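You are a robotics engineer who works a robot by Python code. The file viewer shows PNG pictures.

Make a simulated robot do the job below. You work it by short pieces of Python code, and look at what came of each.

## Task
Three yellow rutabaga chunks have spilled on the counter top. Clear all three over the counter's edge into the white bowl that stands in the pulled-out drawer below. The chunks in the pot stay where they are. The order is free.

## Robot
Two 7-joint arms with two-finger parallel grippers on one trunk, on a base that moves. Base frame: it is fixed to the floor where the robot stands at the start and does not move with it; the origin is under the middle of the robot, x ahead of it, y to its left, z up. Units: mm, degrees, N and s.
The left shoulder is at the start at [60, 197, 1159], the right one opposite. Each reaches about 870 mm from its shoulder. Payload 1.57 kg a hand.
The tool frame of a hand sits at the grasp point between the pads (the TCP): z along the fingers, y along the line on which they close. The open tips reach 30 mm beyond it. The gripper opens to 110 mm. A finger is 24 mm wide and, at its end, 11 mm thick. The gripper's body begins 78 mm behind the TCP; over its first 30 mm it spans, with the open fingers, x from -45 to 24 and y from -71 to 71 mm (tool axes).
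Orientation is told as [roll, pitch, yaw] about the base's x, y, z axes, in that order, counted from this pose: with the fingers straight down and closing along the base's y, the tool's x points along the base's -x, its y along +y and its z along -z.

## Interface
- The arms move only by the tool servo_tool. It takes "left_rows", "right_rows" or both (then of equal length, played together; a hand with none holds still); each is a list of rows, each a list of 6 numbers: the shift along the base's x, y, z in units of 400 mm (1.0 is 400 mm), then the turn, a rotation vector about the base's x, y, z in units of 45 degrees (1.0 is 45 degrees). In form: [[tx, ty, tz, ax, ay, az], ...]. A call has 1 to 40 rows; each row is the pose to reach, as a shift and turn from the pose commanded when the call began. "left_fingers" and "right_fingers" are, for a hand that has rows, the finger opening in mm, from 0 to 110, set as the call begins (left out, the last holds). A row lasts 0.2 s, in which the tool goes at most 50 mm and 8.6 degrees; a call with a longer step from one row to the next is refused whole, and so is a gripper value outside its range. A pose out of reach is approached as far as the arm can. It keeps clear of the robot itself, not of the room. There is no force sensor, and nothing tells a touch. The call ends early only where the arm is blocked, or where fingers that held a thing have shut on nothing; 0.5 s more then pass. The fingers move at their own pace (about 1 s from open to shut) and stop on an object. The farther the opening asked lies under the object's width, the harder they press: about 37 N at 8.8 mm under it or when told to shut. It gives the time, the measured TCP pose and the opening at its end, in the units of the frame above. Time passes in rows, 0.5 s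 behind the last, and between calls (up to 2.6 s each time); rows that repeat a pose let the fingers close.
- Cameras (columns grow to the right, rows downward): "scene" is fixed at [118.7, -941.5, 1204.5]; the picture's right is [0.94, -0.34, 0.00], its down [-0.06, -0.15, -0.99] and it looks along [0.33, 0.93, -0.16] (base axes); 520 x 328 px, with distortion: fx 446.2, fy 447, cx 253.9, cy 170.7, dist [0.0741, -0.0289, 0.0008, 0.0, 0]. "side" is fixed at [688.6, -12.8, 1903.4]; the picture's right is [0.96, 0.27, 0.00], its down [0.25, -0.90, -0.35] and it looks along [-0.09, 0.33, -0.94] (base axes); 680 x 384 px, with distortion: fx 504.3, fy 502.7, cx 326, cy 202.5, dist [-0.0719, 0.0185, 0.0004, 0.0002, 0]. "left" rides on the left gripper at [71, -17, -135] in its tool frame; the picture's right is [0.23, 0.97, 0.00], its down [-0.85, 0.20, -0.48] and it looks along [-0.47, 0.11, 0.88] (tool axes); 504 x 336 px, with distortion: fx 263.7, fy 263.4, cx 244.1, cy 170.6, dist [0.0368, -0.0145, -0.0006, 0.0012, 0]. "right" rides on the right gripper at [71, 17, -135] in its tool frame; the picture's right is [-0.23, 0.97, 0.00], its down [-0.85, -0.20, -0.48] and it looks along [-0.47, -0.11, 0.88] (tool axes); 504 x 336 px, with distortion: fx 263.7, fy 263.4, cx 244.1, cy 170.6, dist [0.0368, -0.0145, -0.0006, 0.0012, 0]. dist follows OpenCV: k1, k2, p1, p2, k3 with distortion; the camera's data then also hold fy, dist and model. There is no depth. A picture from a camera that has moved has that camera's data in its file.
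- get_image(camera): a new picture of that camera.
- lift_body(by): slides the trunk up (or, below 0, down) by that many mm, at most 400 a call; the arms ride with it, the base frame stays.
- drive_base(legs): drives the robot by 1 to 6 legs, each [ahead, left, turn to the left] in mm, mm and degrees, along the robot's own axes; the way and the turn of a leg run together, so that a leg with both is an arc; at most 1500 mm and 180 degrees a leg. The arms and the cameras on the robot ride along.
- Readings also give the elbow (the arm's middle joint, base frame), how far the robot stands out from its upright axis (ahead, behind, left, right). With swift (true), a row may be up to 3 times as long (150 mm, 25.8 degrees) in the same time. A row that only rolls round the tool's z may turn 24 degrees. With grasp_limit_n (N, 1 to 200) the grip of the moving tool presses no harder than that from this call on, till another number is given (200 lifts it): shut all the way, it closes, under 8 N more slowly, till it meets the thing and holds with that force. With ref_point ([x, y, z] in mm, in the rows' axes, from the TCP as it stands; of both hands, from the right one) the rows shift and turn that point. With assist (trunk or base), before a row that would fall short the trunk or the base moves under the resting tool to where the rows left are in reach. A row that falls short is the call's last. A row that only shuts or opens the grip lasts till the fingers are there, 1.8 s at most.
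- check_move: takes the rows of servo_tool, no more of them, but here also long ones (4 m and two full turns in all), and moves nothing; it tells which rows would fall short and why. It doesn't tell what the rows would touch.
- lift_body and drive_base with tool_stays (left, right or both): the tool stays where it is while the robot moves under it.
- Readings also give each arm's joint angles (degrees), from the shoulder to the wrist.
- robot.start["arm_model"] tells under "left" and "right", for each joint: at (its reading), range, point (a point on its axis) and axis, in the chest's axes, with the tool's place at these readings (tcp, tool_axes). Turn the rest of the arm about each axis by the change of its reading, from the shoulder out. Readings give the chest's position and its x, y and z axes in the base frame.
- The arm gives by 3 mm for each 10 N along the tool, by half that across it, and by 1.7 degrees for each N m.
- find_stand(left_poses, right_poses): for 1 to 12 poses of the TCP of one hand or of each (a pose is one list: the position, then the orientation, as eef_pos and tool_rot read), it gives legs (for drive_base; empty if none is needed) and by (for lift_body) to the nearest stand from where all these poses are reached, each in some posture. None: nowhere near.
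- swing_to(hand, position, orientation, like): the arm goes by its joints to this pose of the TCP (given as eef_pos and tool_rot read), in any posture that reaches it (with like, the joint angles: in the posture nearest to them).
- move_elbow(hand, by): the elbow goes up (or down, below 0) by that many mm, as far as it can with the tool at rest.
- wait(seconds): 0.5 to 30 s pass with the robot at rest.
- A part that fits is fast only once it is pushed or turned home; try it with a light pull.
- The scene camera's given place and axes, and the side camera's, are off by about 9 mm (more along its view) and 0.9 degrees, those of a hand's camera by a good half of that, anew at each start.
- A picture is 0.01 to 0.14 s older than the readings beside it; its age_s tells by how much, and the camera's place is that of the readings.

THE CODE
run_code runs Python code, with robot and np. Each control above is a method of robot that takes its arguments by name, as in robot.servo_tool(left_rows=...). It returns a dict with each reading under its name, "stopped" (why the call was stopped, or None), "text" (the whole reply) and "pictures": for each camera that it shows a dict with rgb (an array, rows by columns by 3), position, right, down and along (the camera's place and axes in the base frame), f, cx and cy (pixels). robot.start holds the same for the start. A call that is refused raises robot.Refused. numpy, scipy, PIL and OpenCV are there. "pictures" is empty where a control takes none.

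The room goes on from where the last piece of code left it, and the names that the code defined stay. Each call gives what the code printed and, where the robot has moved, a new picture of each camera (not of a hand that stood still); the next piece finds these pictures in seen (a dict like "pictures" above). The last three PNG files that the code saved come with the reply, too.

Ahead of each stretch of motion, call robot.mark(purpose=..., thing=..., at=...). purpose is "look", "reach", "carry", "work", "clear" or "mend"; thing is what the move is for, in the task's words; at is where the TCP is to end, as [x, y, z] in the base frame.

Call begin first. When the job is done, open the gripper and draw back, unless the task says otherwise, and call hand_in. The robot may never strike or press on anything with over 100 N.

Request:
begin()

```text
The code runs in /workdir/runs/start0.
t: 0.0
left_eef_pos: [373.8, 418.5, 1164.5]
left_tool_rot: [-0.1, 0.1, 0.0]
left_gripper_width: 110.1
left_joint angles: [28.9, 7.3, -7.0, 99.3, 0.9, 73.5, -36.1]
left_elbow: [124.2, 239.1, 1464.6]
right_eef_pos: [447.9, -47.0, 1134.9]
right_tool_rot: [0.0, 0.1, 0.1]
right_gripper_width: 110.0
right_joint angles: [-21.7, 14.0, -0.8, 95.7, 0.2, 70.2, 20.8]
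right_elbow: [161.4, -156.0, 1452.6]
trunk travel left (down, up): [-654.0, 336.0]
robot x, y, heading: [2.4, -0.9, -0.1]
stands out: [495.0, 290.0, 489.0, 283.0]
chest position: [1.3, 0.8, 1158.8]
chest axes: [[1.0, 0.0, -0.0017], [0.0, 1.0, -0.0011], [0.0017, 0.0011, 1.0]]
at 0 s; pictures: scene, right, left, side
```

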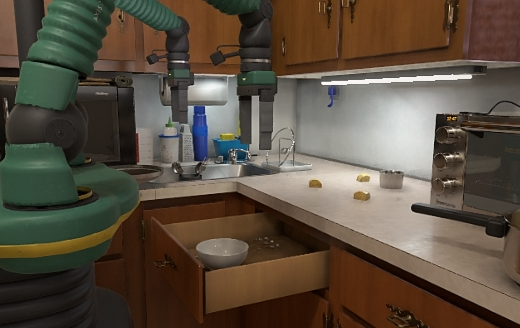

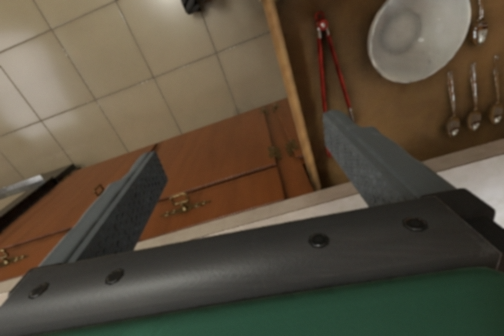

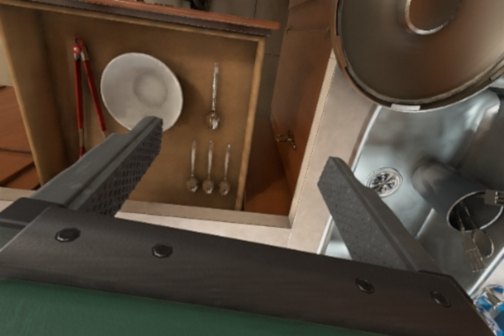

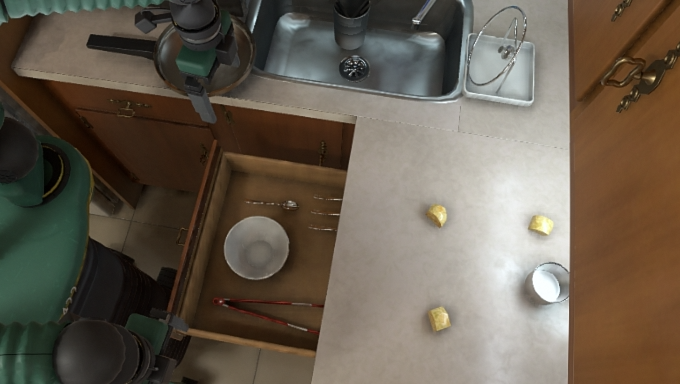

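```python
from PIL import Image
import cv2
P=robot.start['pictures']
for k,v in P.items():
    print(k,{a:b for a,b in v.items() if a!='rgb'})
for k in ['scene','side']:
    im=Image.fromarray(P[k]['rgb']); im.resize((im.width*3,im.height*3),Image.LANCZOS).save(k+'.png')
print(robot.start.keys())
print(robot.start['arm_model'])
```

```text
scene {'position': array([ 118.7, -941.5, 1204.5]), 'right': array([ 0.9408, -0.339 ,  0.    ]), 'down': array([-0.0551, -0.1529, -0.9867]), 'along': array([ 0.3345,  0.9283, -0.1626]), 'f': 446.2, 'cx': 253.9, 'cy': 170.7, 'fy': 447.0, 'dist': array([ 0.0741, -0.0289,  0.0008,  0.    ,  0.    ]), 'model': 'radial', 'age_s': 0.105}
right {'position': array([ 375.5,  -29.2, 1272.8]), 'right': array([ 2.277e-01,  9.737e-01, -5.000e-04]), 'down': array([ 0.8559, -0.1999,  0.4769]), 'along': array([ 0.4643, -0.109 , -0.879 ]), 'f': 263.7, 'cx': 244.1, 'cy': 170.6, 'fy': 263.4, 'dist': array([ 0.0368, -0.0145, -0.0006,  0.0012,  0.    ]), 'model': 'radial', 'age_s': 0.036}
left {'position': array([ 302.4,  401.6, 1299.5]), 'right': array([-0.2288,  0.9735, -0.002 ]), 'down': array([0.8551, 0.2019, 0.4776]), 'along': array([ 0.4654,  0.1075, -0.8785]), 'f': 263.7, 'cx': 244.1, 'cy': 170.6, 'fy': 263.4, 'dist': array([ 0.0368, -0.0145, -0.0006,  0.0012,  0.    ]), 'model': 'radial', 'age_s': 0.052}
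side {'position': array([ 688.6,  -12.8, 1903.4]), 'right': array([0.963 , 0.2695, 0.    ]), 'down': array([ 0.2529, -0.9037, -0.3454]), 'along': array([-0.0931,  0.3326, -0.9385]), 'f': 504.3, 'cx': 326.0, 'cy': 202.5, 'fy': 502.7, 'dist': array([-0.0719,  0.0185,  0.0004,  0.0002,  0.    ]), 'model': 'radial', 'age_s': 0.09}
dict_keys(['stopped', 'text', 't', 'left_eef_pos', 'left_tool_rot', 'left_gripper_width', 'left_joint angles', 'left_elbow', 'right_eef_pos', 'right_tool_rot', 'right_gripper_width', 'right_joint angles', 'right_elbow', 'trunk travel left (down, up)', 'robot x, y, heading', 'stands out', 'chest position', 'chest axes', 'pictures', 'arm_model'])
{'left': {'at': [28.85, 7.25, -7.02, 99.3, 0.94, 73.46, -36.08], 'range': [[-129.0, 129.0], [-18.0, 155.0], [-147.0, 147.0], [2.0, 147.0], [-164.0, 164.0], [-115.0, 115.0], [-172.0, 172.0]], 'point': [[58.2, 196.0, -98.7], [58.0, 195.9, 1.3], [68.2, 201.4, 93.8], [120.4, 235.1, 305.1], [205.5, 296.5, 311.3], [368.7, 415.3, 251.9], [368.9, 415.4, 181.9]], 'axis': [[-0.0017, -0.0011, 1.0], [-0.4825, 0.8759, 0.0002], [-0.1089, -0.0598, -0.9923], [-0.5851, 0.8108, 0.0153], [-0.7755, -0.5649, 0.282], [-0.5889, 0.8082, -0.0004], [-0.0024, -0.0013, 1.0]], 'slides': [False, False, False, False, False, False, False], 'tcp': [369.3, 415.6, 8.9], 'tool_axes': [[-1.0, 0.0001, -0.0024], [0.0001, 1.0, 0.0013], [0.0024, 0.0013, -1.0]]}, 'right': {'at': [-21.74, 14.04, -0.83, 95.73, 0.22, 70.19, 20.82], 'range': [[-129.0, 129.0], [-18.0, 155.0], [-147.0, 147.0], [2.0, 147.0], [-164.0, 164.0], [-115.0, 115.0], [-172.0, 172.0]], 'point': [[58.2, -198.4, -99.2], [58.0, -198.5, 0.8], [78.9, -190.2, 91.3], [159.7, -158.7, 293.8], [257.9, -121.1, 293.9], [443.0, -50.5, 223.2], [443.2, -50.4, 153.2]], 'axis': [[0.0017, 0.0011, -1.0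], [-0.3703, 0.9289, 0.0004], [0.2237, 0.0887, 0.9706], [-0.3573, 0.934, -0.003], [0.88, 0.3355, -0.3362], [-0.3561, 0.9345, 0.0006], [0.0024, 0.0016, -1.0]], 'slides': [False, False, False, False, False, False, False], 'tcp': [443.6, -50.1, -19.8], 'tool_axes': [[-1.0, -0.0007, -0.0024], [-0.0007, 1.0, 0.0016], [0.0024, 0.0016, -1.0]]}}
at 0 s; pictures: scene.png
```

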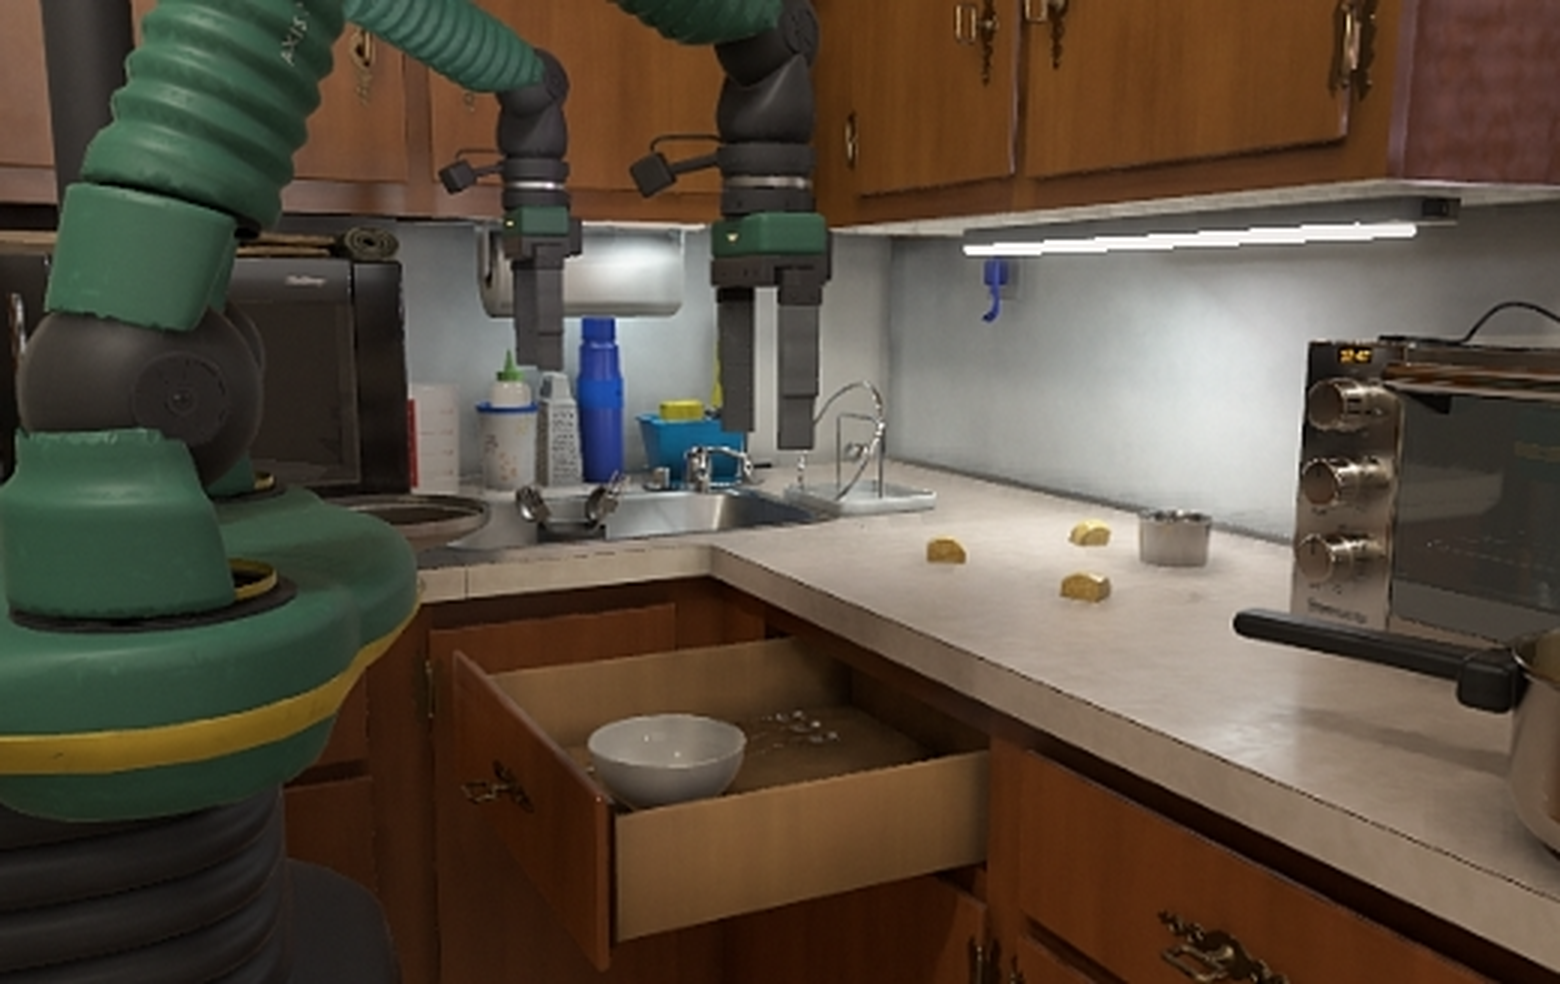

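View /workdir/runs/start0/side.png

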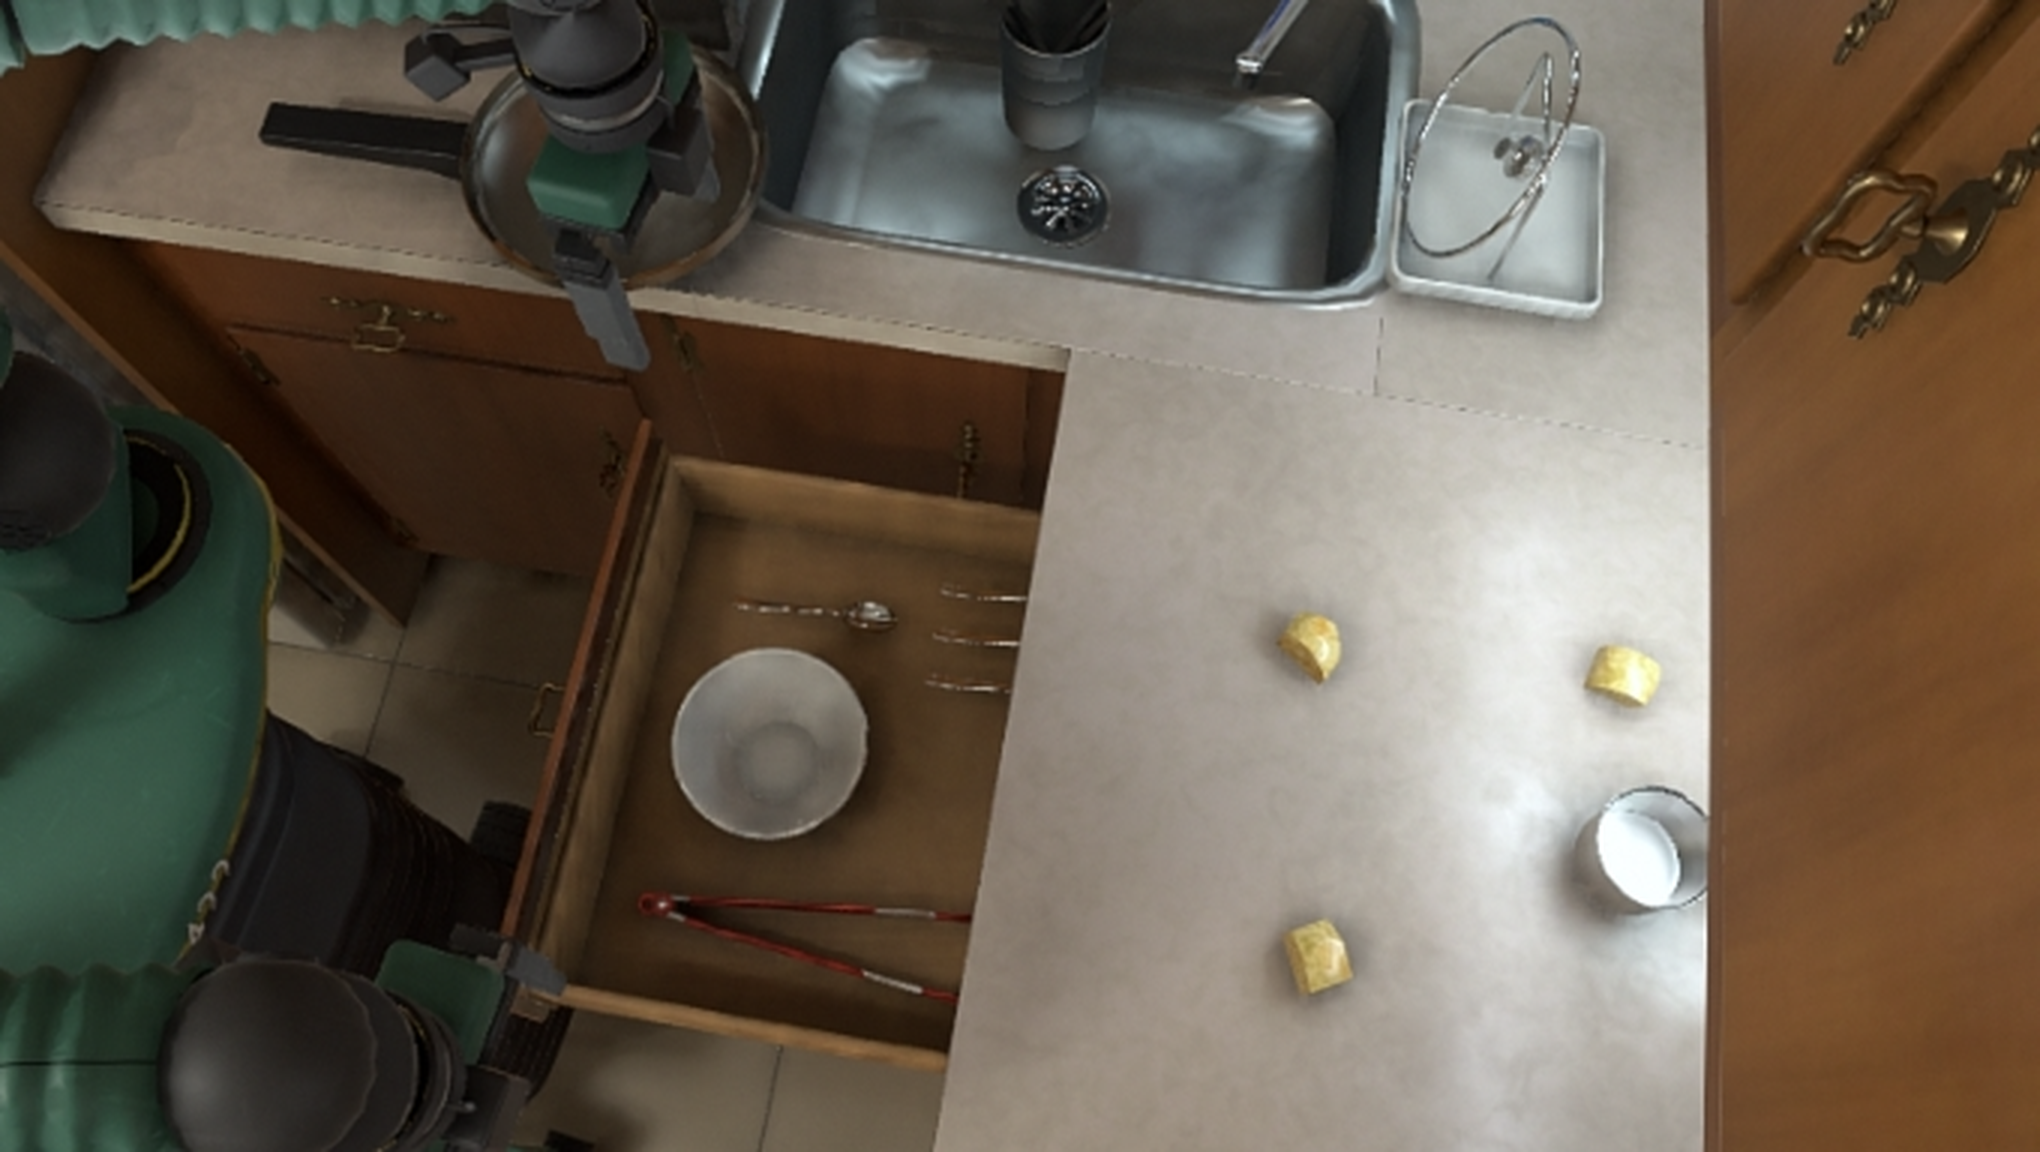

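```python
def Kmat(c): return np.array([[c['f'],0,c['cx']],[0,c.get('fy',c['f']),c['cy']],[0,0,1.]])
def ray(c,u,v):
    p=cv2.undistortPoints(np.array([[[u,v]]],float),Kmat(c),np.array(c['dist'],float))[0,0]
    d=p[0]*np.array(c['right'])+p[1]*np.array(c['down'])+np.array(c['along'])
    return np.array(c['position'],float),d/np.linalg.norm(d)
def proj(c,X):
    X=np.atleast_2d(np.array(X,float))-c['position']
    Y=np.stack([X@c['right'],X@c['down'],X@c['along']],1)
    return cv2.projectPoints(Y,np.zeros(3),np.zeros(3),Kmat(c),np.array(c['dist'],float))[0][:,0]
def tri(*rays):
    A=np.zeros((3,3));b=np.zeros(3)
    for o,d in rays:
        M=np.eye(3)-np.outer(d,d);A+=M;b+=M@o
    X=np.linalg.solve(A,b)
    return X.round(1),[round(float(np.linalg.norm(np.cross(X-o,d))),1) for o,d in rays]
def atz(c,u,v,z):
    o,d=ray(c,u,v);return (o+d*(z-o[2])/d[2]).round(1)
def crop(c,u,v,r,s):
    im=Image.fromarray(c['rgb']).crop((u-r,v-r,u+r,v+r));return im.resize((2*r*s,2*r*s),Image.BICUBIC)
S=P['side'];C=P['scene'];L=P['left'];R=P['right']
def b3(u,v): return ((u+.5)/3-.5,(v+.5)/3-.5)
for n,a,b in [('A',(1310,648),(946,550)),('B',(1622,675),(1090,532)),('C',(1318,957),(1085,587)),('corner',(1070,350),(712,544)),('bowlrim',(770,743),(667,738)),('cuptop',(1658,848),(1176,516)),('drawer front far top',(647,422),(459,652))]:
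    print(n,tri(ray(S,*b3(*a)),ray(C,*b3(*b))))
print(tri(ray(S,*b3(770,743)),ray(C,*b3(667,738)),ray(L,142,92),ray(R,419,30)))
W=Image.new('RGB',(1440,960))
for i,(u,v) in enumerate([(437,216),(541,225),(439,319)]): W.paste(crop(S,u,v,20,12),(480*i,0))
for i,(u,v) in enumerate([(315,183),(363,177),(361,195)]): W.paste(crop(C,u,v,20,12),(480*i,480))
W.save('ch.png')
for k in ['left','right']:
    im=Image.fromarray(P[k]['rgb']); im.resize((im.width*3,im.height*3),Image.LANCZOS).save(k+'.png')
```

```text
A (array([814.3, 371.4, 920. ]), [4.5, 4.5])
B (array([1026.6,  410.1,  921.6]), [5.2, 5.2])
C (array([861.3, 167.2, 917.6]), [5.2, 5.2])
corner (array([597.5, 559.7, 907. ]), [2.3, 2.3])
bowlrim (array([450.3, 235.8, 787. ]), [3.7, 3.7])
cuptop (array([1051.3,  283.9,  959.7]), [5.0, 5.0])
drawer front far top (array([283.8, 449. , 832.1]), [1.7, 1.7])
(array([450.1, 237.7, 787.6]), [5.1, 2.8, 3.0, 4.6])
at 0 s; pictures: ch.png, left.png, right.png
```

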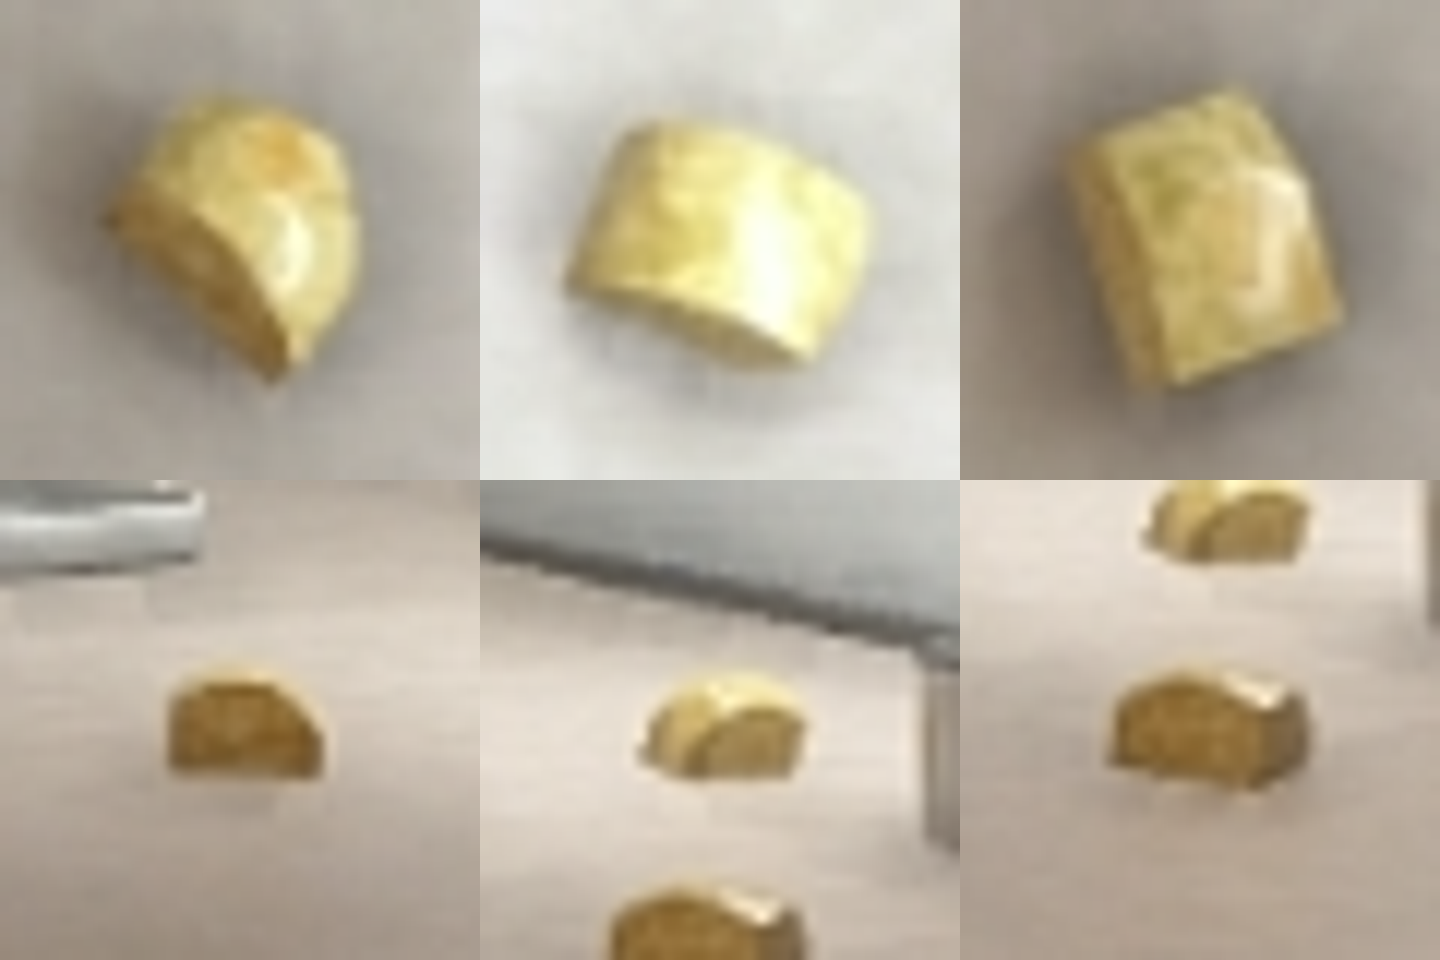

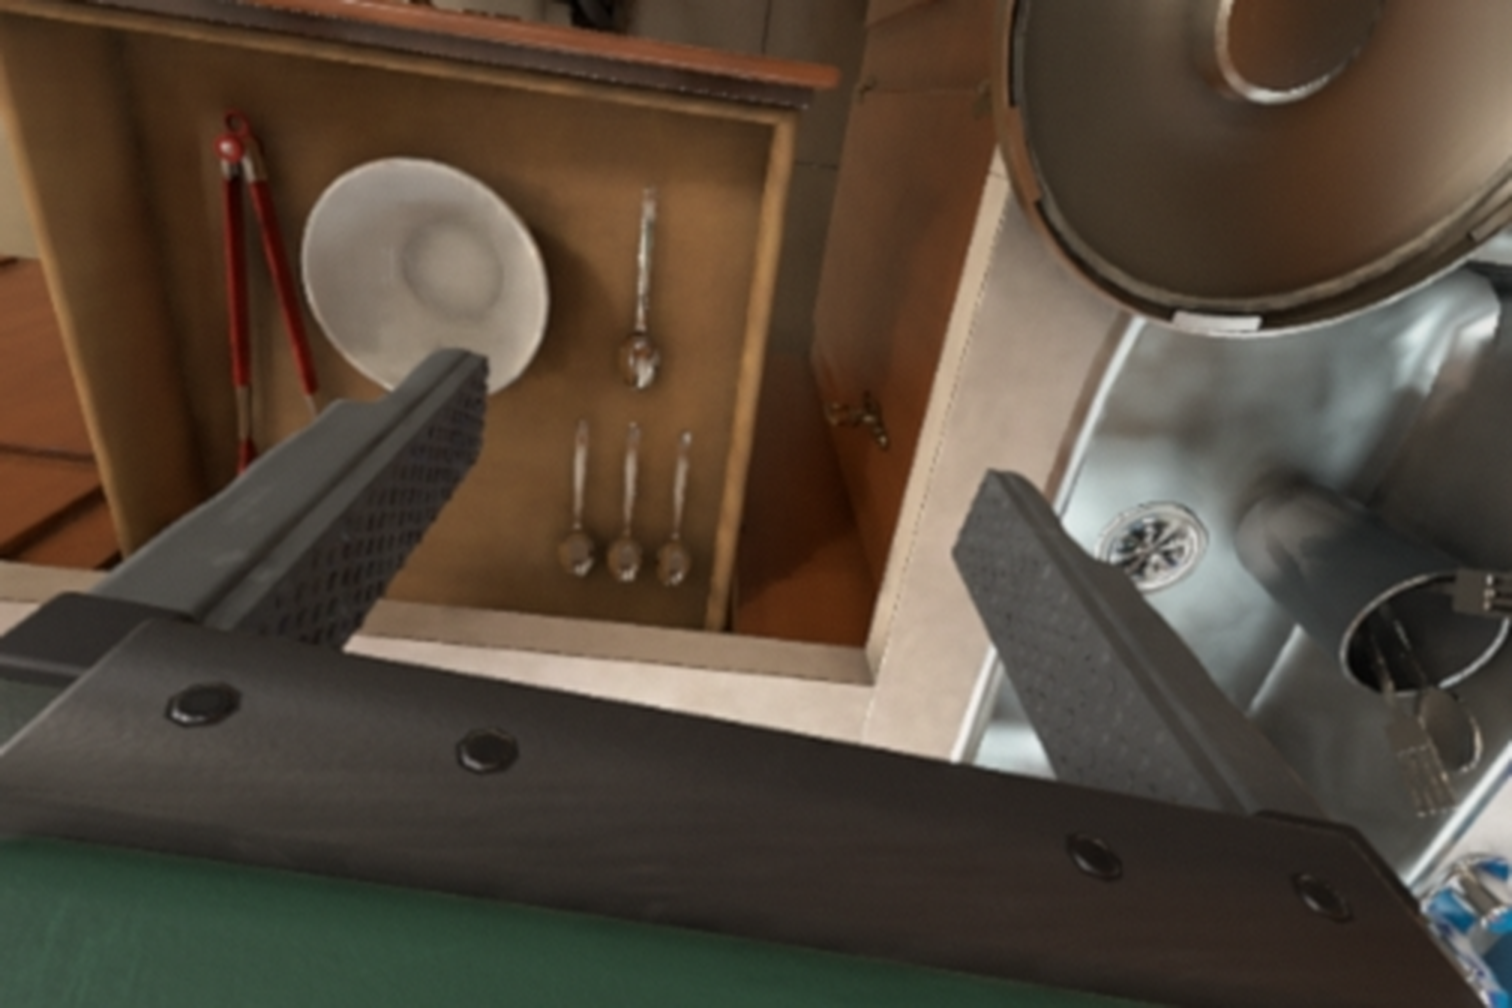

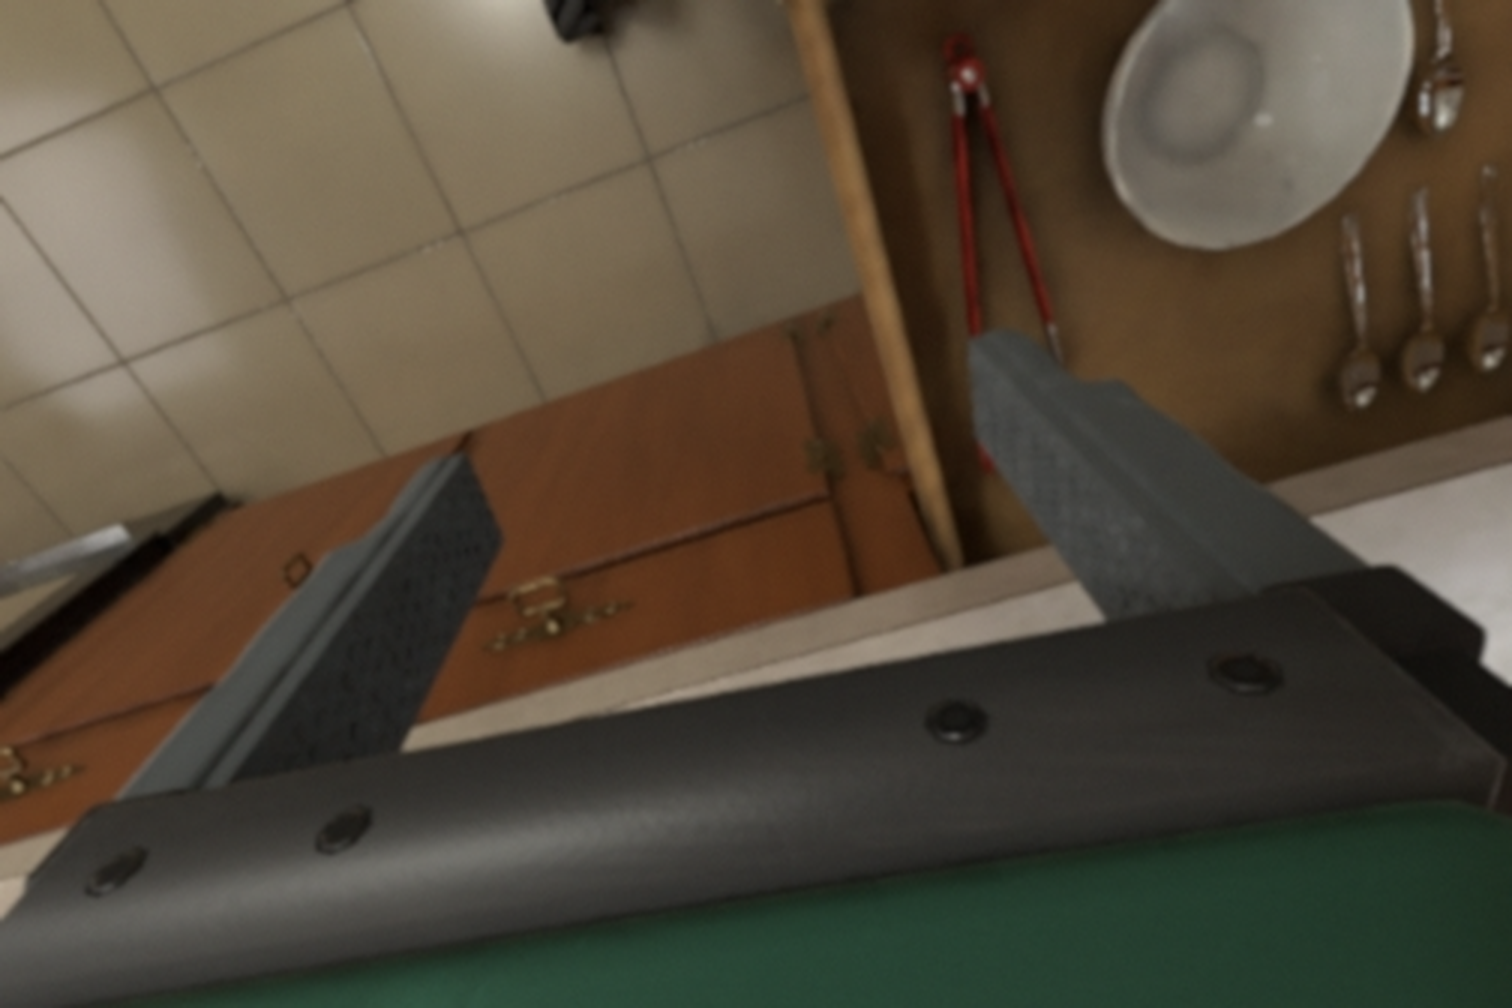

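```python
zc=908
print('edge',[atz(S,*b3(*p),zc) for p in [(1070,350),(1000,750),(933,1150)]])
print('edge scene',[atz(C,*b3(*p),zc) for p in [(712,544),(1000,668),(1555,915)]])
print('left edge',[atz(S,*b3(*p),zc) for p in [(40,203),(630,290),(1070,350)]])
print('drawer front top',[atz(S,*b3(*p),832) for p in [(647,422),(503,930)]], atz(C,*b3(607,800),832))
print('drawer front near bottom', ray(C,*b3(607,968)))
print('handle',tri(ray(S,*b3(533,710)),ray(C,*b3(468,792))))
print('drawer side', [atz(S,*b3(*p),815) for p in [(565,992),(945,1060),(672,458),(1035,513)]], atz(C,*b3(615,820),815), atz(C,*b3(985,755),815))
print('spoon',tri(ray(S,*b3(872,615)),ray(L,*b3(640,362)),ray(R,*b3(1440,100))))
print('tongs',tri(ray(S,*b3(657,904)),ray(L,*b3(230,147)),ray(R,*b3(966,74))))
print('bowl bottom',tri(ray(S,*b3(778,762)),ray(L,*b3(452,262)),ray(R,*b3(1203,96))))
print('corner',tri(ray(S,*b3(1070,350)),ray(L,*b3(873,686)),ray(C,*b3(712,544))))
print('bowl rim',[atz(S,*b3(*p),787) for p in [(672,743),(868,743),(770,648),(770,838)]])
# upper cabinet's lower front edge: plane from side cam
o1,d1=ray(S,*b3(1705,20));o2,d2=ray(S,*b3(1703,1130));n=np.cross(d1,d2)
for p in [(835,226),(1100,205),(1385,180)]:
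    o,d=ray(C,*b3(*p));t=((o1-o)@n)/(d@n);print('upper cab',(o+t*d).round())
print('toaster',atz(C,*b3(1292,620),zc),'wall',atz(C,*b3(900,462),zc),atz(C,*b3(1290,545),zc))
print('chest front',tri(ray(S,*b3(275,540)),ray(C,*b3(418,600))))
for n,p in dict(A=(814,371,930),B=(1027,410,930),C=(861,167,930)).items():
  for pit in (0,-20,-35,-45,-60):
    for h in ('left','right'):
        r=robot.find_stand(**{h+'_poses':[list(p)+[0,pit,0]]})
        print(n,pit,h,r['text'][:200].replace('\n',' | '))
```

```text
edge [array([599.7, 558. , 908. ]), array([631.2, 245. , 908. ]), array([659.5, -15.6, 908. ])]
edge scene [array([594.8, 558.5, 908. ]), array([649.5, -28. , 908. ]), array([ 685.5, -488.4,  908. ])]
left edge [array([-233.3,  472.6,  908. ]), array([262. , 519.1, 908. ]), array([599.7, 558. , 908. ])]
drawer front top [array([285.6, 448.4, 832. ]), array([323.9,  42.6, 832. ])] [332.4  -7.  832. ]
drawer front near bottom (array([ 118.7, -941.5, 1204.5]), array([ 0.19559955,  0.86312495, -0.46557076]))
handle (array([259.9, 213.7, 767.8]), [1.6, 1.6])
drawer side [array([376.7,  14.9, 815. ]), array([648.2,  43.9, 815. ]), array([309.8, 430.6, 815. ]), array([601.4, 462. , 815. ])] [338.6  -5.4 815. ] [669.2  27.1 815. ]
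spoon (array([489.2, 373.7, 735.4]), [1.7, 5.0, 4.9])
tongs (array([406.4, 100.5, 751. ]), [4.2, 6.7, 2.8])
bowl bottom (array([452.4, 236.1, 735.1]), [3.6, 2.1, 4.2])
corner (array([600.3, 559.8, 911. ]), [3.1, 7.4, 6.0])
bowl rim [array([381.6, 213.9, 787. ]), array([525.9, 254.6, 787. ]), array([429.8, 307.2, 787. ]), array([476.9, 164.4, 787. ])]
upper cab [ 876.  858. 1296.]
upper cab [ 936.  291. 1292.]
upper cab [ 972.  -52. 1291.]
toaster [980.1  25.6 908. ] wall [1145.6 1191.4  908. ] [1236.2  324.   908. ]
chest front (array([181. , 219.2, 972.9]), [50.0, 50.0])
A 0 left legs: [[375.0, -150.0, 0.0]] | by: 0.0
A 0 right legs: [[150.0, 225.0, 0.0], [0.0, 0.0, 90.0]] | by: 200.0
A -20 left legs: [[300.0, -150.0, 0.0]] | by: 0.0
A -20 right legs: [[150.0, 0.0, 0.0], [0.0, 0.0, 90.0]] | by: 0.0
A -35 left legs: [[150.0, 0.0, 0.0]] | by: 0.0
A -35 right legs: [[75.0, 150.0, 0.0], [0.0, 0.0, 60.0]] | by: 0.0
A -45 left legs: [[150.0, 0.0, 0.0]] | by: 0.0
A -45 right legs: [[75.0, 75.0, 0.0], [0.0, 0.0, 60.0]] | by: 0.0
A -60 left legs: [[75.0, 75.0, 0.0]] | by: 0.0
A -60 right legs: [[75.0, 75.0, 0.0], [0.0, 0.0, 60.0]] | by: 0.0
B 0 left legs: None | by: None
B 0 right legs: None | by: None
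B -20 left legs: None | by: None
B -20 right legs: None | by: None
B -35 left legs: [[375.0, -150.0, 0.0]] | by: 0.0
B -35 right legs: None | by: None
B -45 left legs: [[375.0, -150.0, 0.0]] | by: 0.0
B -45 right legs: None | by: None
B -60 left legs: [[375.0, -150.0, 0.0]] | by: -100.0
B -60 right legs: None | by: None
C 0 left legs: [[375.0, -150.0, 0.0]] | by: 0.0
C 0 right legs: [[300.0, -225.0, 0.0], [0.0, 0.0, 90.0]] | by: 0.0
C -20 left legs: [[300.0, -150.0, 0.0]] | by: 0.0
C -20 right legs: [[75.0, 150.0, 0.0], [0.0, 0.0, 60.0]] | by: 0.0
C -35 left legs: [[150.0, 0.0, 0.0], [0.0, 0.0, -15.0]] | by: 0.0
C -35 right legs: [[75.0, 0.0, 0.0], [0.0, 0.0, 60.0]] | by: 0.0
C -45 left legs: [[150.0, 0.0, 0.0]] | by: 0.0
C -45 right legs: [[150.0, 0.0, 0.0], [0.0, 0.0, 30.0]] | by: 0.0
C -60 left legs: [[150.0, 0.0, 0.0]] | by: 0.0
C -60 right legs: [[75.0, 75.0, 0.0], [0.0, 0.0, 30.0]] | by: 0.0
at 0 s; pictures: scene, side
```

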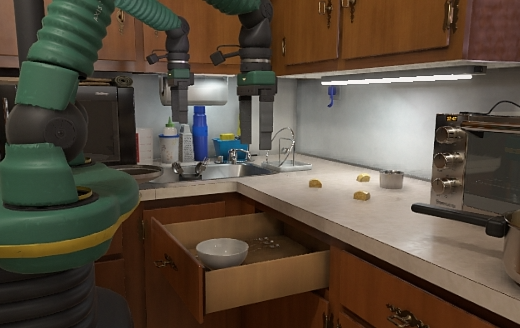

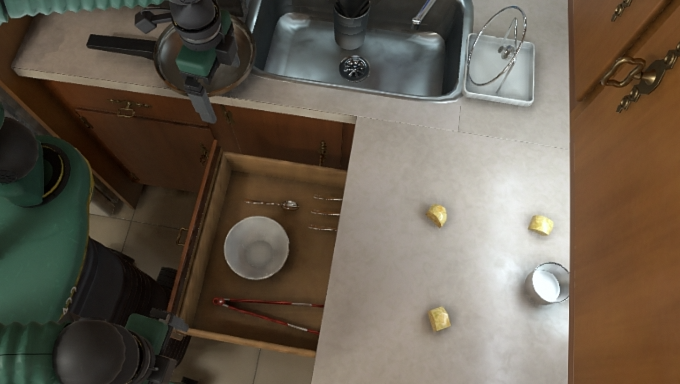

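```python
from PIL import ImageDraw
def avg(cam,n=6):
    cs=[robot.get_image(camera=cam)['pictures'][cam] for i in range(n)]
    c=dict(cs[-1]);c['rgb']=np.mean([x['rgb'] for x in cs],0).round().astype(np.uint8);return c
S=avg('side');C=avg('scene')
def view(c,box,s,g=1,lines=(),name=None):
    a=(255*(c['rgb']/255.)**g).astype(np.uint8)
    im=Image.fromarray(a).crop(box);im=im.resize((im.width*s,im.height*s),Image.BICUBIC);d=ImageDraw.Draw(im)
    for pts,col in lines:
        p=(proj(c,pts)+.5-box[:2])*s
        if len(p)==1: d.ellipse([p[0,0]-3,p[0,1]-3,p[0,0]+3,p[0,1]+3],outline=col)
        else: d.line([tuple(x) for x in p],fill=col)
    if name: im.save(name)
    return im
def rect(x0,x1,y0,y1,z): return [(x0,y0,z),(x1,y0,z),(x1,y1,z),(x0,y1,z),(x0,y0,z)]
ls=[(rect(-100,120,-100,100,830),'red'),(rect(-100,120,-100,100,690),'yellow'),(rect(0,250,-250,250,200),'cyan')]
view(S,(0,120,260,384),5,.5,ls,'a.png');view(C,(0,130,280,328),5,.5,ls,'b.png')
print(atz(C,*b3(1550,850),908),atz(C,*b3(1240,622),1030),atz(C,*b3(1240,622),1010),atz(C,*b3(1520,655),1020))
```

```text
[ 750.3 -430.7  908. ] [ 596.6 -367.1 1030. ] [ 651.4 -301.2 1010. ] [ 711.4 -436.3 1020. ]
at 0 s; pictures: a.png, b.png
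```

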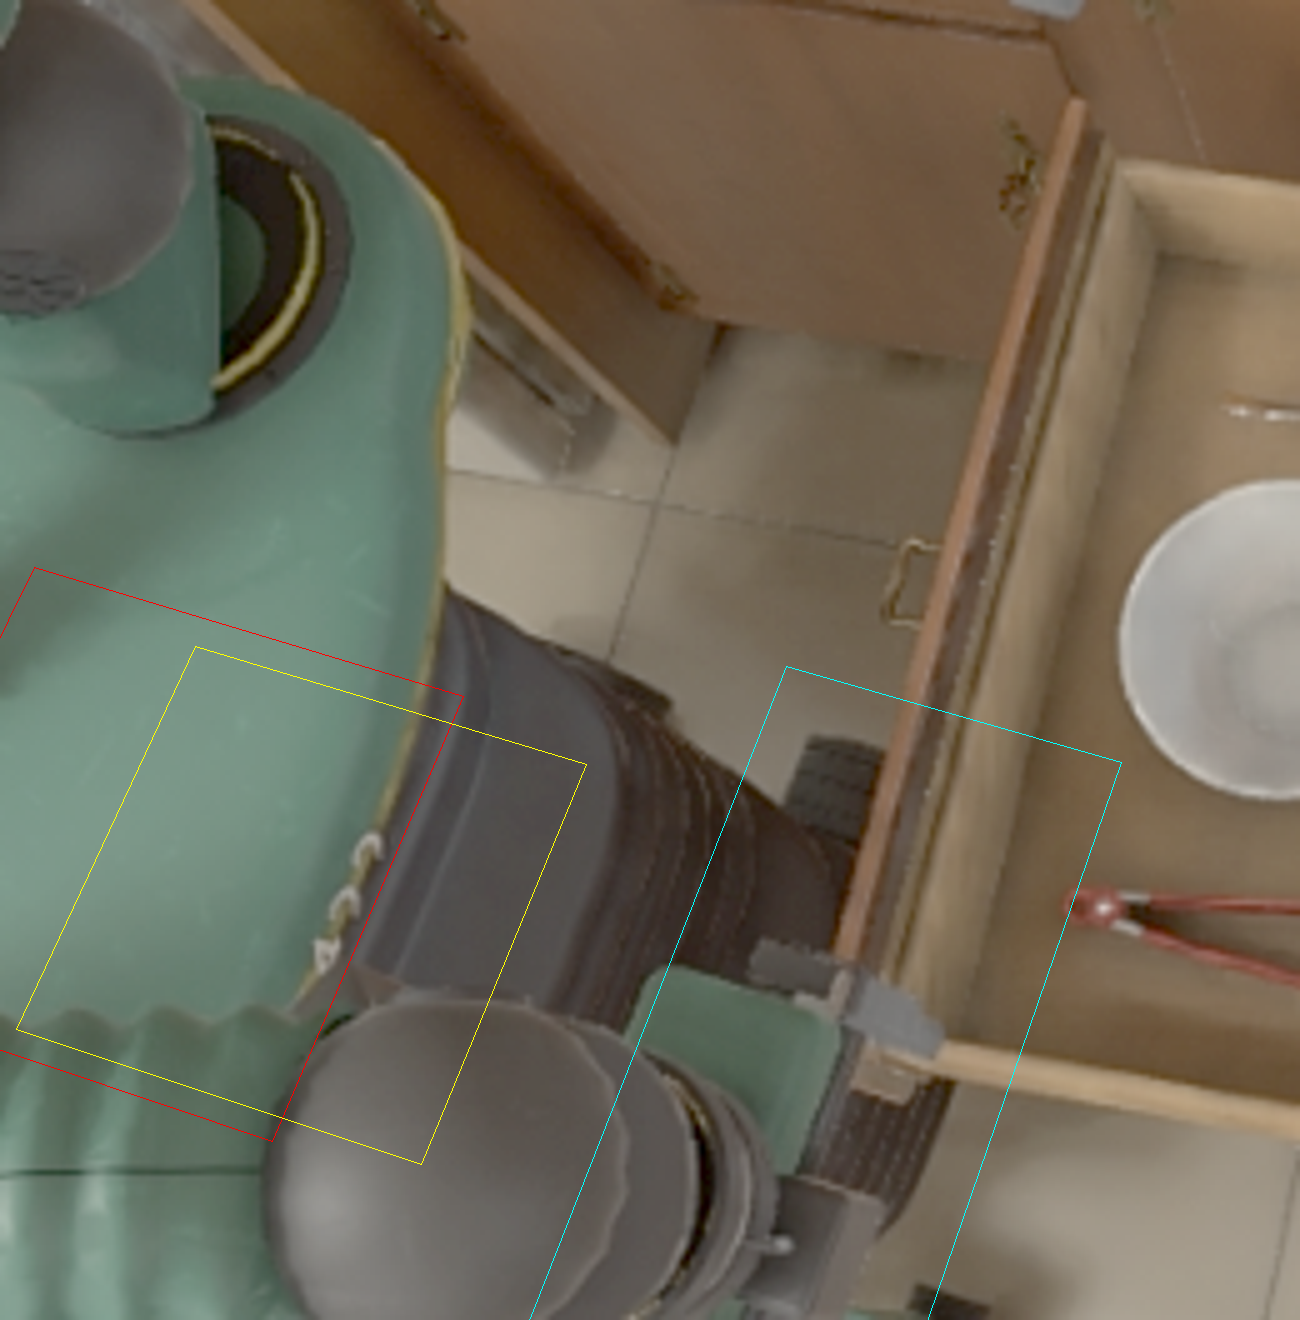

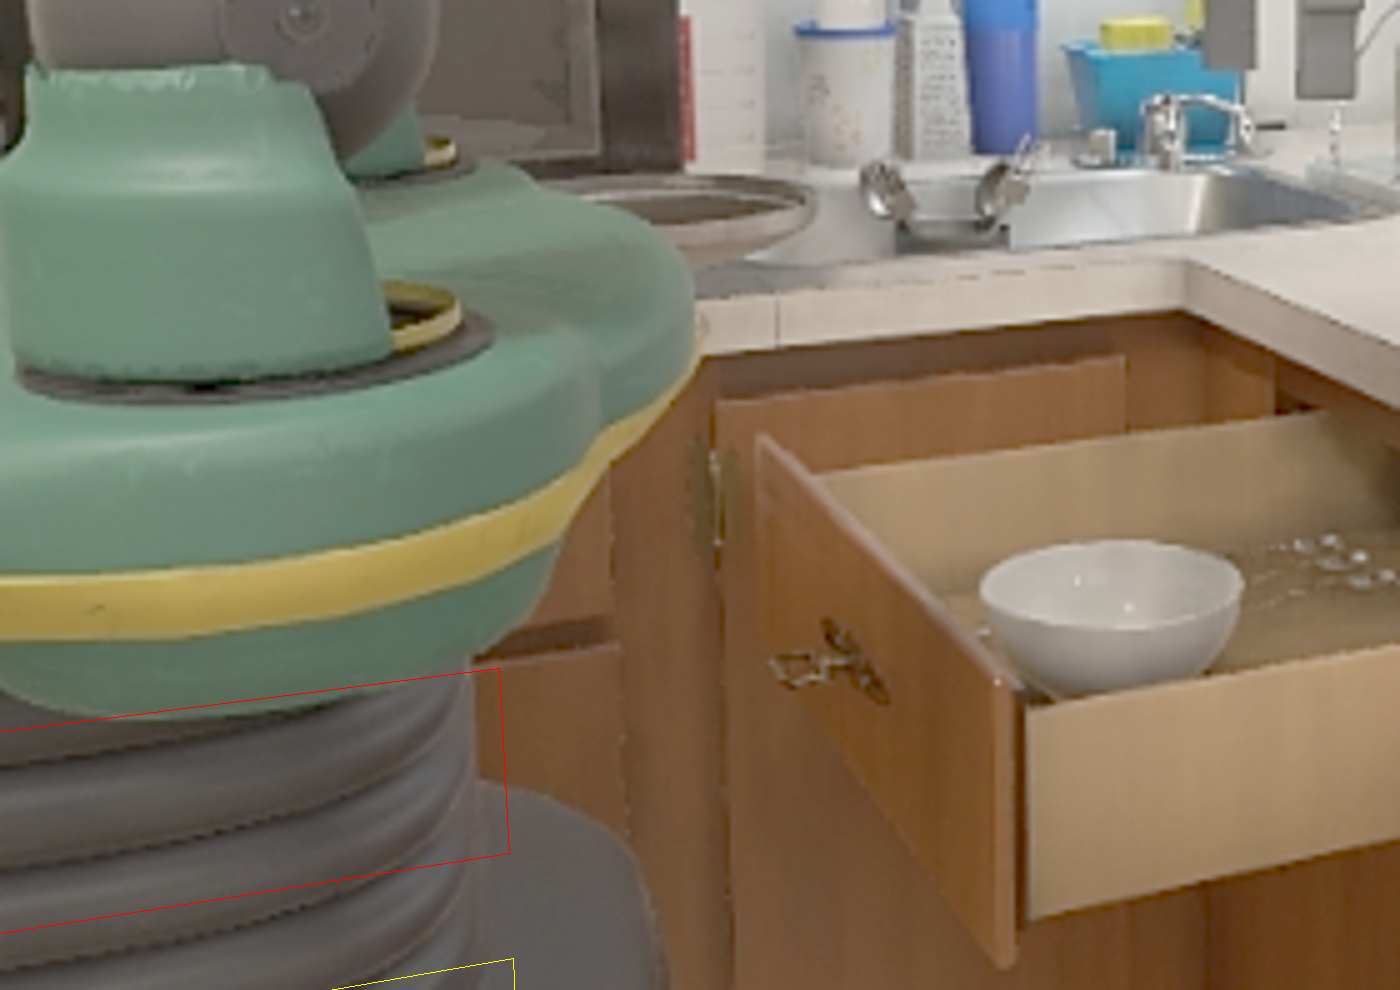

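```python
from scipy.spatial.transform import Rotation as Rot, Slerp
def RR(rpy): return Rot.from_euler('xyz',rpy,degrees=True)
st=robot.start
def row(p0,r0,p,r): return list((np.array(p,float)-p0)/400)+list((r*r0.inv()).as_rotvec(degrees=True)/45)
p0=np.array(st['left_eef_pos']);r0=RR(st['left_tool_rot'])
for off in [(375,-190,0),(350,-190,0)]:
    seq=[((861,167,1030),(0,0,-57)),((861,167,941),(0,0,-57)),((750,190,1000),(0,0,-50)),((450,237,960),(0,0,-30)),((450,237,775),(0,0,-30)),((450,237,960),(0,0,-30)),((814,371,1000),(0,0,-31)),((814,371,941),(0,0,-31)),((450,237,960),(0,0,-30)),((450,237,775),(0,0,-30)),((450,237,960),(0,0,-30)),((980,410,1000),(0,-45,0)),((1040,410,941),(0,-45,0))]
    r=robot.check_move(left_rows=[row(p0,r0,np.array(p)-off,RR(o)) for p,o in seq]);print(off,r['text'])
print(tri(ray(S,620/5,120+760/5),ray(C,635/5,130+860/5)))
for z in (1050,1040,1030,1020,1010,1000,980):
    X=atz(C,*b3(1240,622),z);print(X,proj(R,X).round())
```

```text
(375, -190, 0) left hand would fall short: row 4, 5, 6, 9, 10, 11 (row 4: joint 4 at its end (1 is at the shoulder); short by 76.0 mm and 5.0 degrees; another posture of the arm reaches the last pose; with assist the robot looks for a place from which the rows are in reach)
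(350, -190, 0) left hand would fall short: row 4, 5, 6, 9, 10, 11 (row 4: joint 4 at its end (1 is at the shoulder); short by 44.0 mm and 3.0 degrees; another posture of the arm reaches the last pose; with assist the robot looks for a place from which the rows are in reach)
(array([167.3,  99.2, 732.7]), [10.0, 10.0])
[ 541.8 -432.9 1050. ] [[-57. 269.]]
[ 569.2 -400.  1040. ] [[-10. 274.]]
[ 596.6 -367.1 1030. ] [[ 33. 278.]]
[ 624.  -334.1 1020. ] [[ 71. 281.]]
[ 651.4 -301.2 1010. ] [[106. 284.]]
[ 678.7 -268.3 1000. ] [[137. 286.]]
[ 733.5 -202.5  980. ] [[192. 291.]]
at 0 s; pictures: scene, side
```

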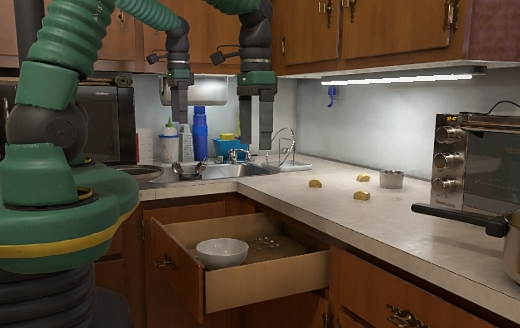

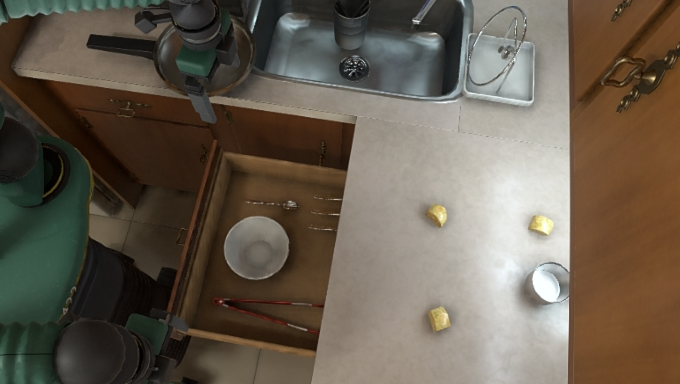

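```python
AM=st['arm_model']['left']
def fk(q,all=False):
    T=np.eye(4);pts=[]
    for i in range(7):
        a=np.array(AM['axis'][i]);a/=np.linalg.norm(a);p=np.array(AM['point'][i])
        pts.append((T@np.r_[p,1])[:3])
        M=np.eye(4);M[:3,:3]=Rot.from_rotvec(a*np.radians(q[i]-AM['at'][i])).as_matrix();M[:3,3]=p-M[:3,:3]@p
        T=T@M
    pts.append((T@np.r_[AM['tcp'],1])[:3])
    return np.array(pts),T[:3,:3]
for j4 in (2,13,30,45,60,120,130,135,140,147):
    q=list(AM['at']);q[3]=j4;p,_=fk(q);print(j4,np.linalg.norm(p[5]-p[1]).round())
def trystand(b,seq):
    Z=Rot.from_euler('z',-b[2],degrees=True)
    r=robot.check_move(left_rows=[row(p0,r0,Z.apply(np.array(p)-[b[0],b[1],0]),Z*RR(o)) for p,o in seq])
    sh=Z.inv().apply([60,197,1159])+[b[0],b[1],0]
    print(b,sh.round(),[int(np.linalg.norm(np.array(p)+RR(o).apply([0,0,243])-sh)) for p,o in seq],r['text'])
for b in [(360,-240,-20),(350,-230,-30),(380,-260,-15),(360,-260,-20)]:
  for ro in (0,-10):
    bo=(ro,0,-20)
    seq=[((861,167,1030),(0,0,-57)),((861,167,941),(0,0,-57)),((750,190,1000),(0,0,-50)),((450,237,960),bo),((450,237,775),bo),((450,237,960),bo),((814,371,1000),(0,0,-31)),((814,371,941),(0,0,-31)),((450,237,960),bo),((450,237,775),bo),((450,237,960),bo),((980,410,1000),(0,-45,0)),((1015,410,941),(0,-45,0))]
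    trystand(b,seq)
```

```text
2 621.0
13 624.0
30 617.0
45 600.0
60 572.0
120 371.0
130 326.0
135 303.0
140 279.0
147 244.0
(360, -240, -20) [ 484.  -75. 1159.] [462, 449, 385, 317, 344, 317, 561, 555, 317, 344, 317, 583, 605] every row is in reach
(360, -240, -20) [ 484.  -75. 1159.] [462, 449, 385, 354, 381, 354, 561, 555, 354, 381, 354, 583, 605] every row is in reach
(350, -230, -30) [ 500.  -89. 1159.] [456, 443, 383, 333, 359, 333, 563, 557, 333, 359, 333, 586, 607] every row is in reach
(350, -230, -30) [ 500.  -89. 1159.] [456, 443, 383, 370, 395, 370, 563, 557, 370, 395, 370, 586, 607] every row is in reach
(380, -260, -15) [ 489.  -85. 1159.] [463, 450, 388, 327, 353, 327, 566, 560, 327, 353, 327, 589, 610] every row is in reach
(380, -260, -15) [ 489.  -85. 1159.] [463, 450, 388, 364, 390, 364, 566, 560, 364, 390, 364, 589, 610] every row is in reach
(360, -260, -20) [ 484.  -95. 1159.] [473, 460, 399, 336, 362, 336, 577, 572, 336, 362, 336, 600, 621] every row is in reach
(360, -260, -20) [ 484.  -95. 1159.] [473, 460, 399, 374, 399, 374, 577, 572, 374, 399, 374, 600, 621] every row is in reach
at 0 s; pictures: scene, side
```

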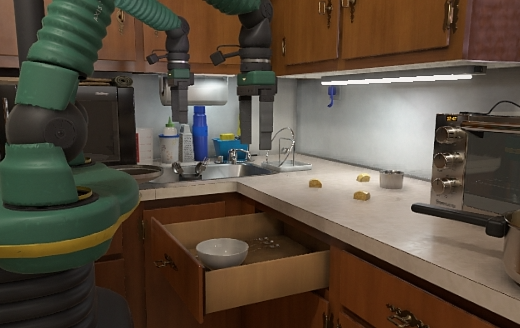

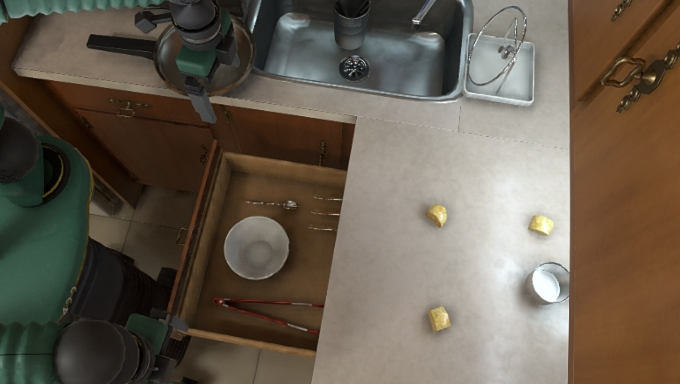

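```python
print('door corner',tri(ray(S,*b3(1735,303)),ray(C,*b3(1012,175))),'handle',tri(ray(S,*b3(1810,248)),ray(C,*b3(958,40))))
robot.mark(purpose='reach',thing='spilled rutabaga chunk nearest the robot',at=[861,167,942])
r=robot.drive_base(legs=[[170,-185,-20]]);print(r['text'])
```

```text
door corner (array([ 912.3,  422.3, 1332.3]), [4.6, 4.6]) handle (array([ 851.7,  368.1, 1464.8]), [40.2, 40.2])
t: 2.5
left_eef_pos: [630.5, 61.7, 1165.0]
left_tool_rot: [-0.1, 0.1, -19.9]
left_gripper_width: 110.1
left_joint angles: [28.8, 7.3, -7.0, 99.2, 0.9, 73.6, -36.1]
left_elbow: [336.0, -22.8, 1468.1]
right_eef_pos: [541.1, -401.5, 1135.3]
right_tool_rot: [-0.1, 0.1, -19.8]
right_gripper_width: 110.0
right_joint angles: [-21.8, 14.0, -0.8, 95.7, 0.2, 70.2, 20.9]
right_elbow: [237.8, -408.8, 1451.4]
trunk travel left (down, up): [-654.0, 336.0]
robot x, y, heading: [136.5, -202.5, -20.0]
stands out: [495.0, 320.0, 489.0, 287.0]
chest position: [139.2, -204.3, 1158.0]
chest axes: [[0.9403, -0.3404, -0.0014], [0.3404, 0.9403, -0.0007], [0.0016, 0.0002, 1.0]]
at 2 s; pictures: scene, right, left, side
```

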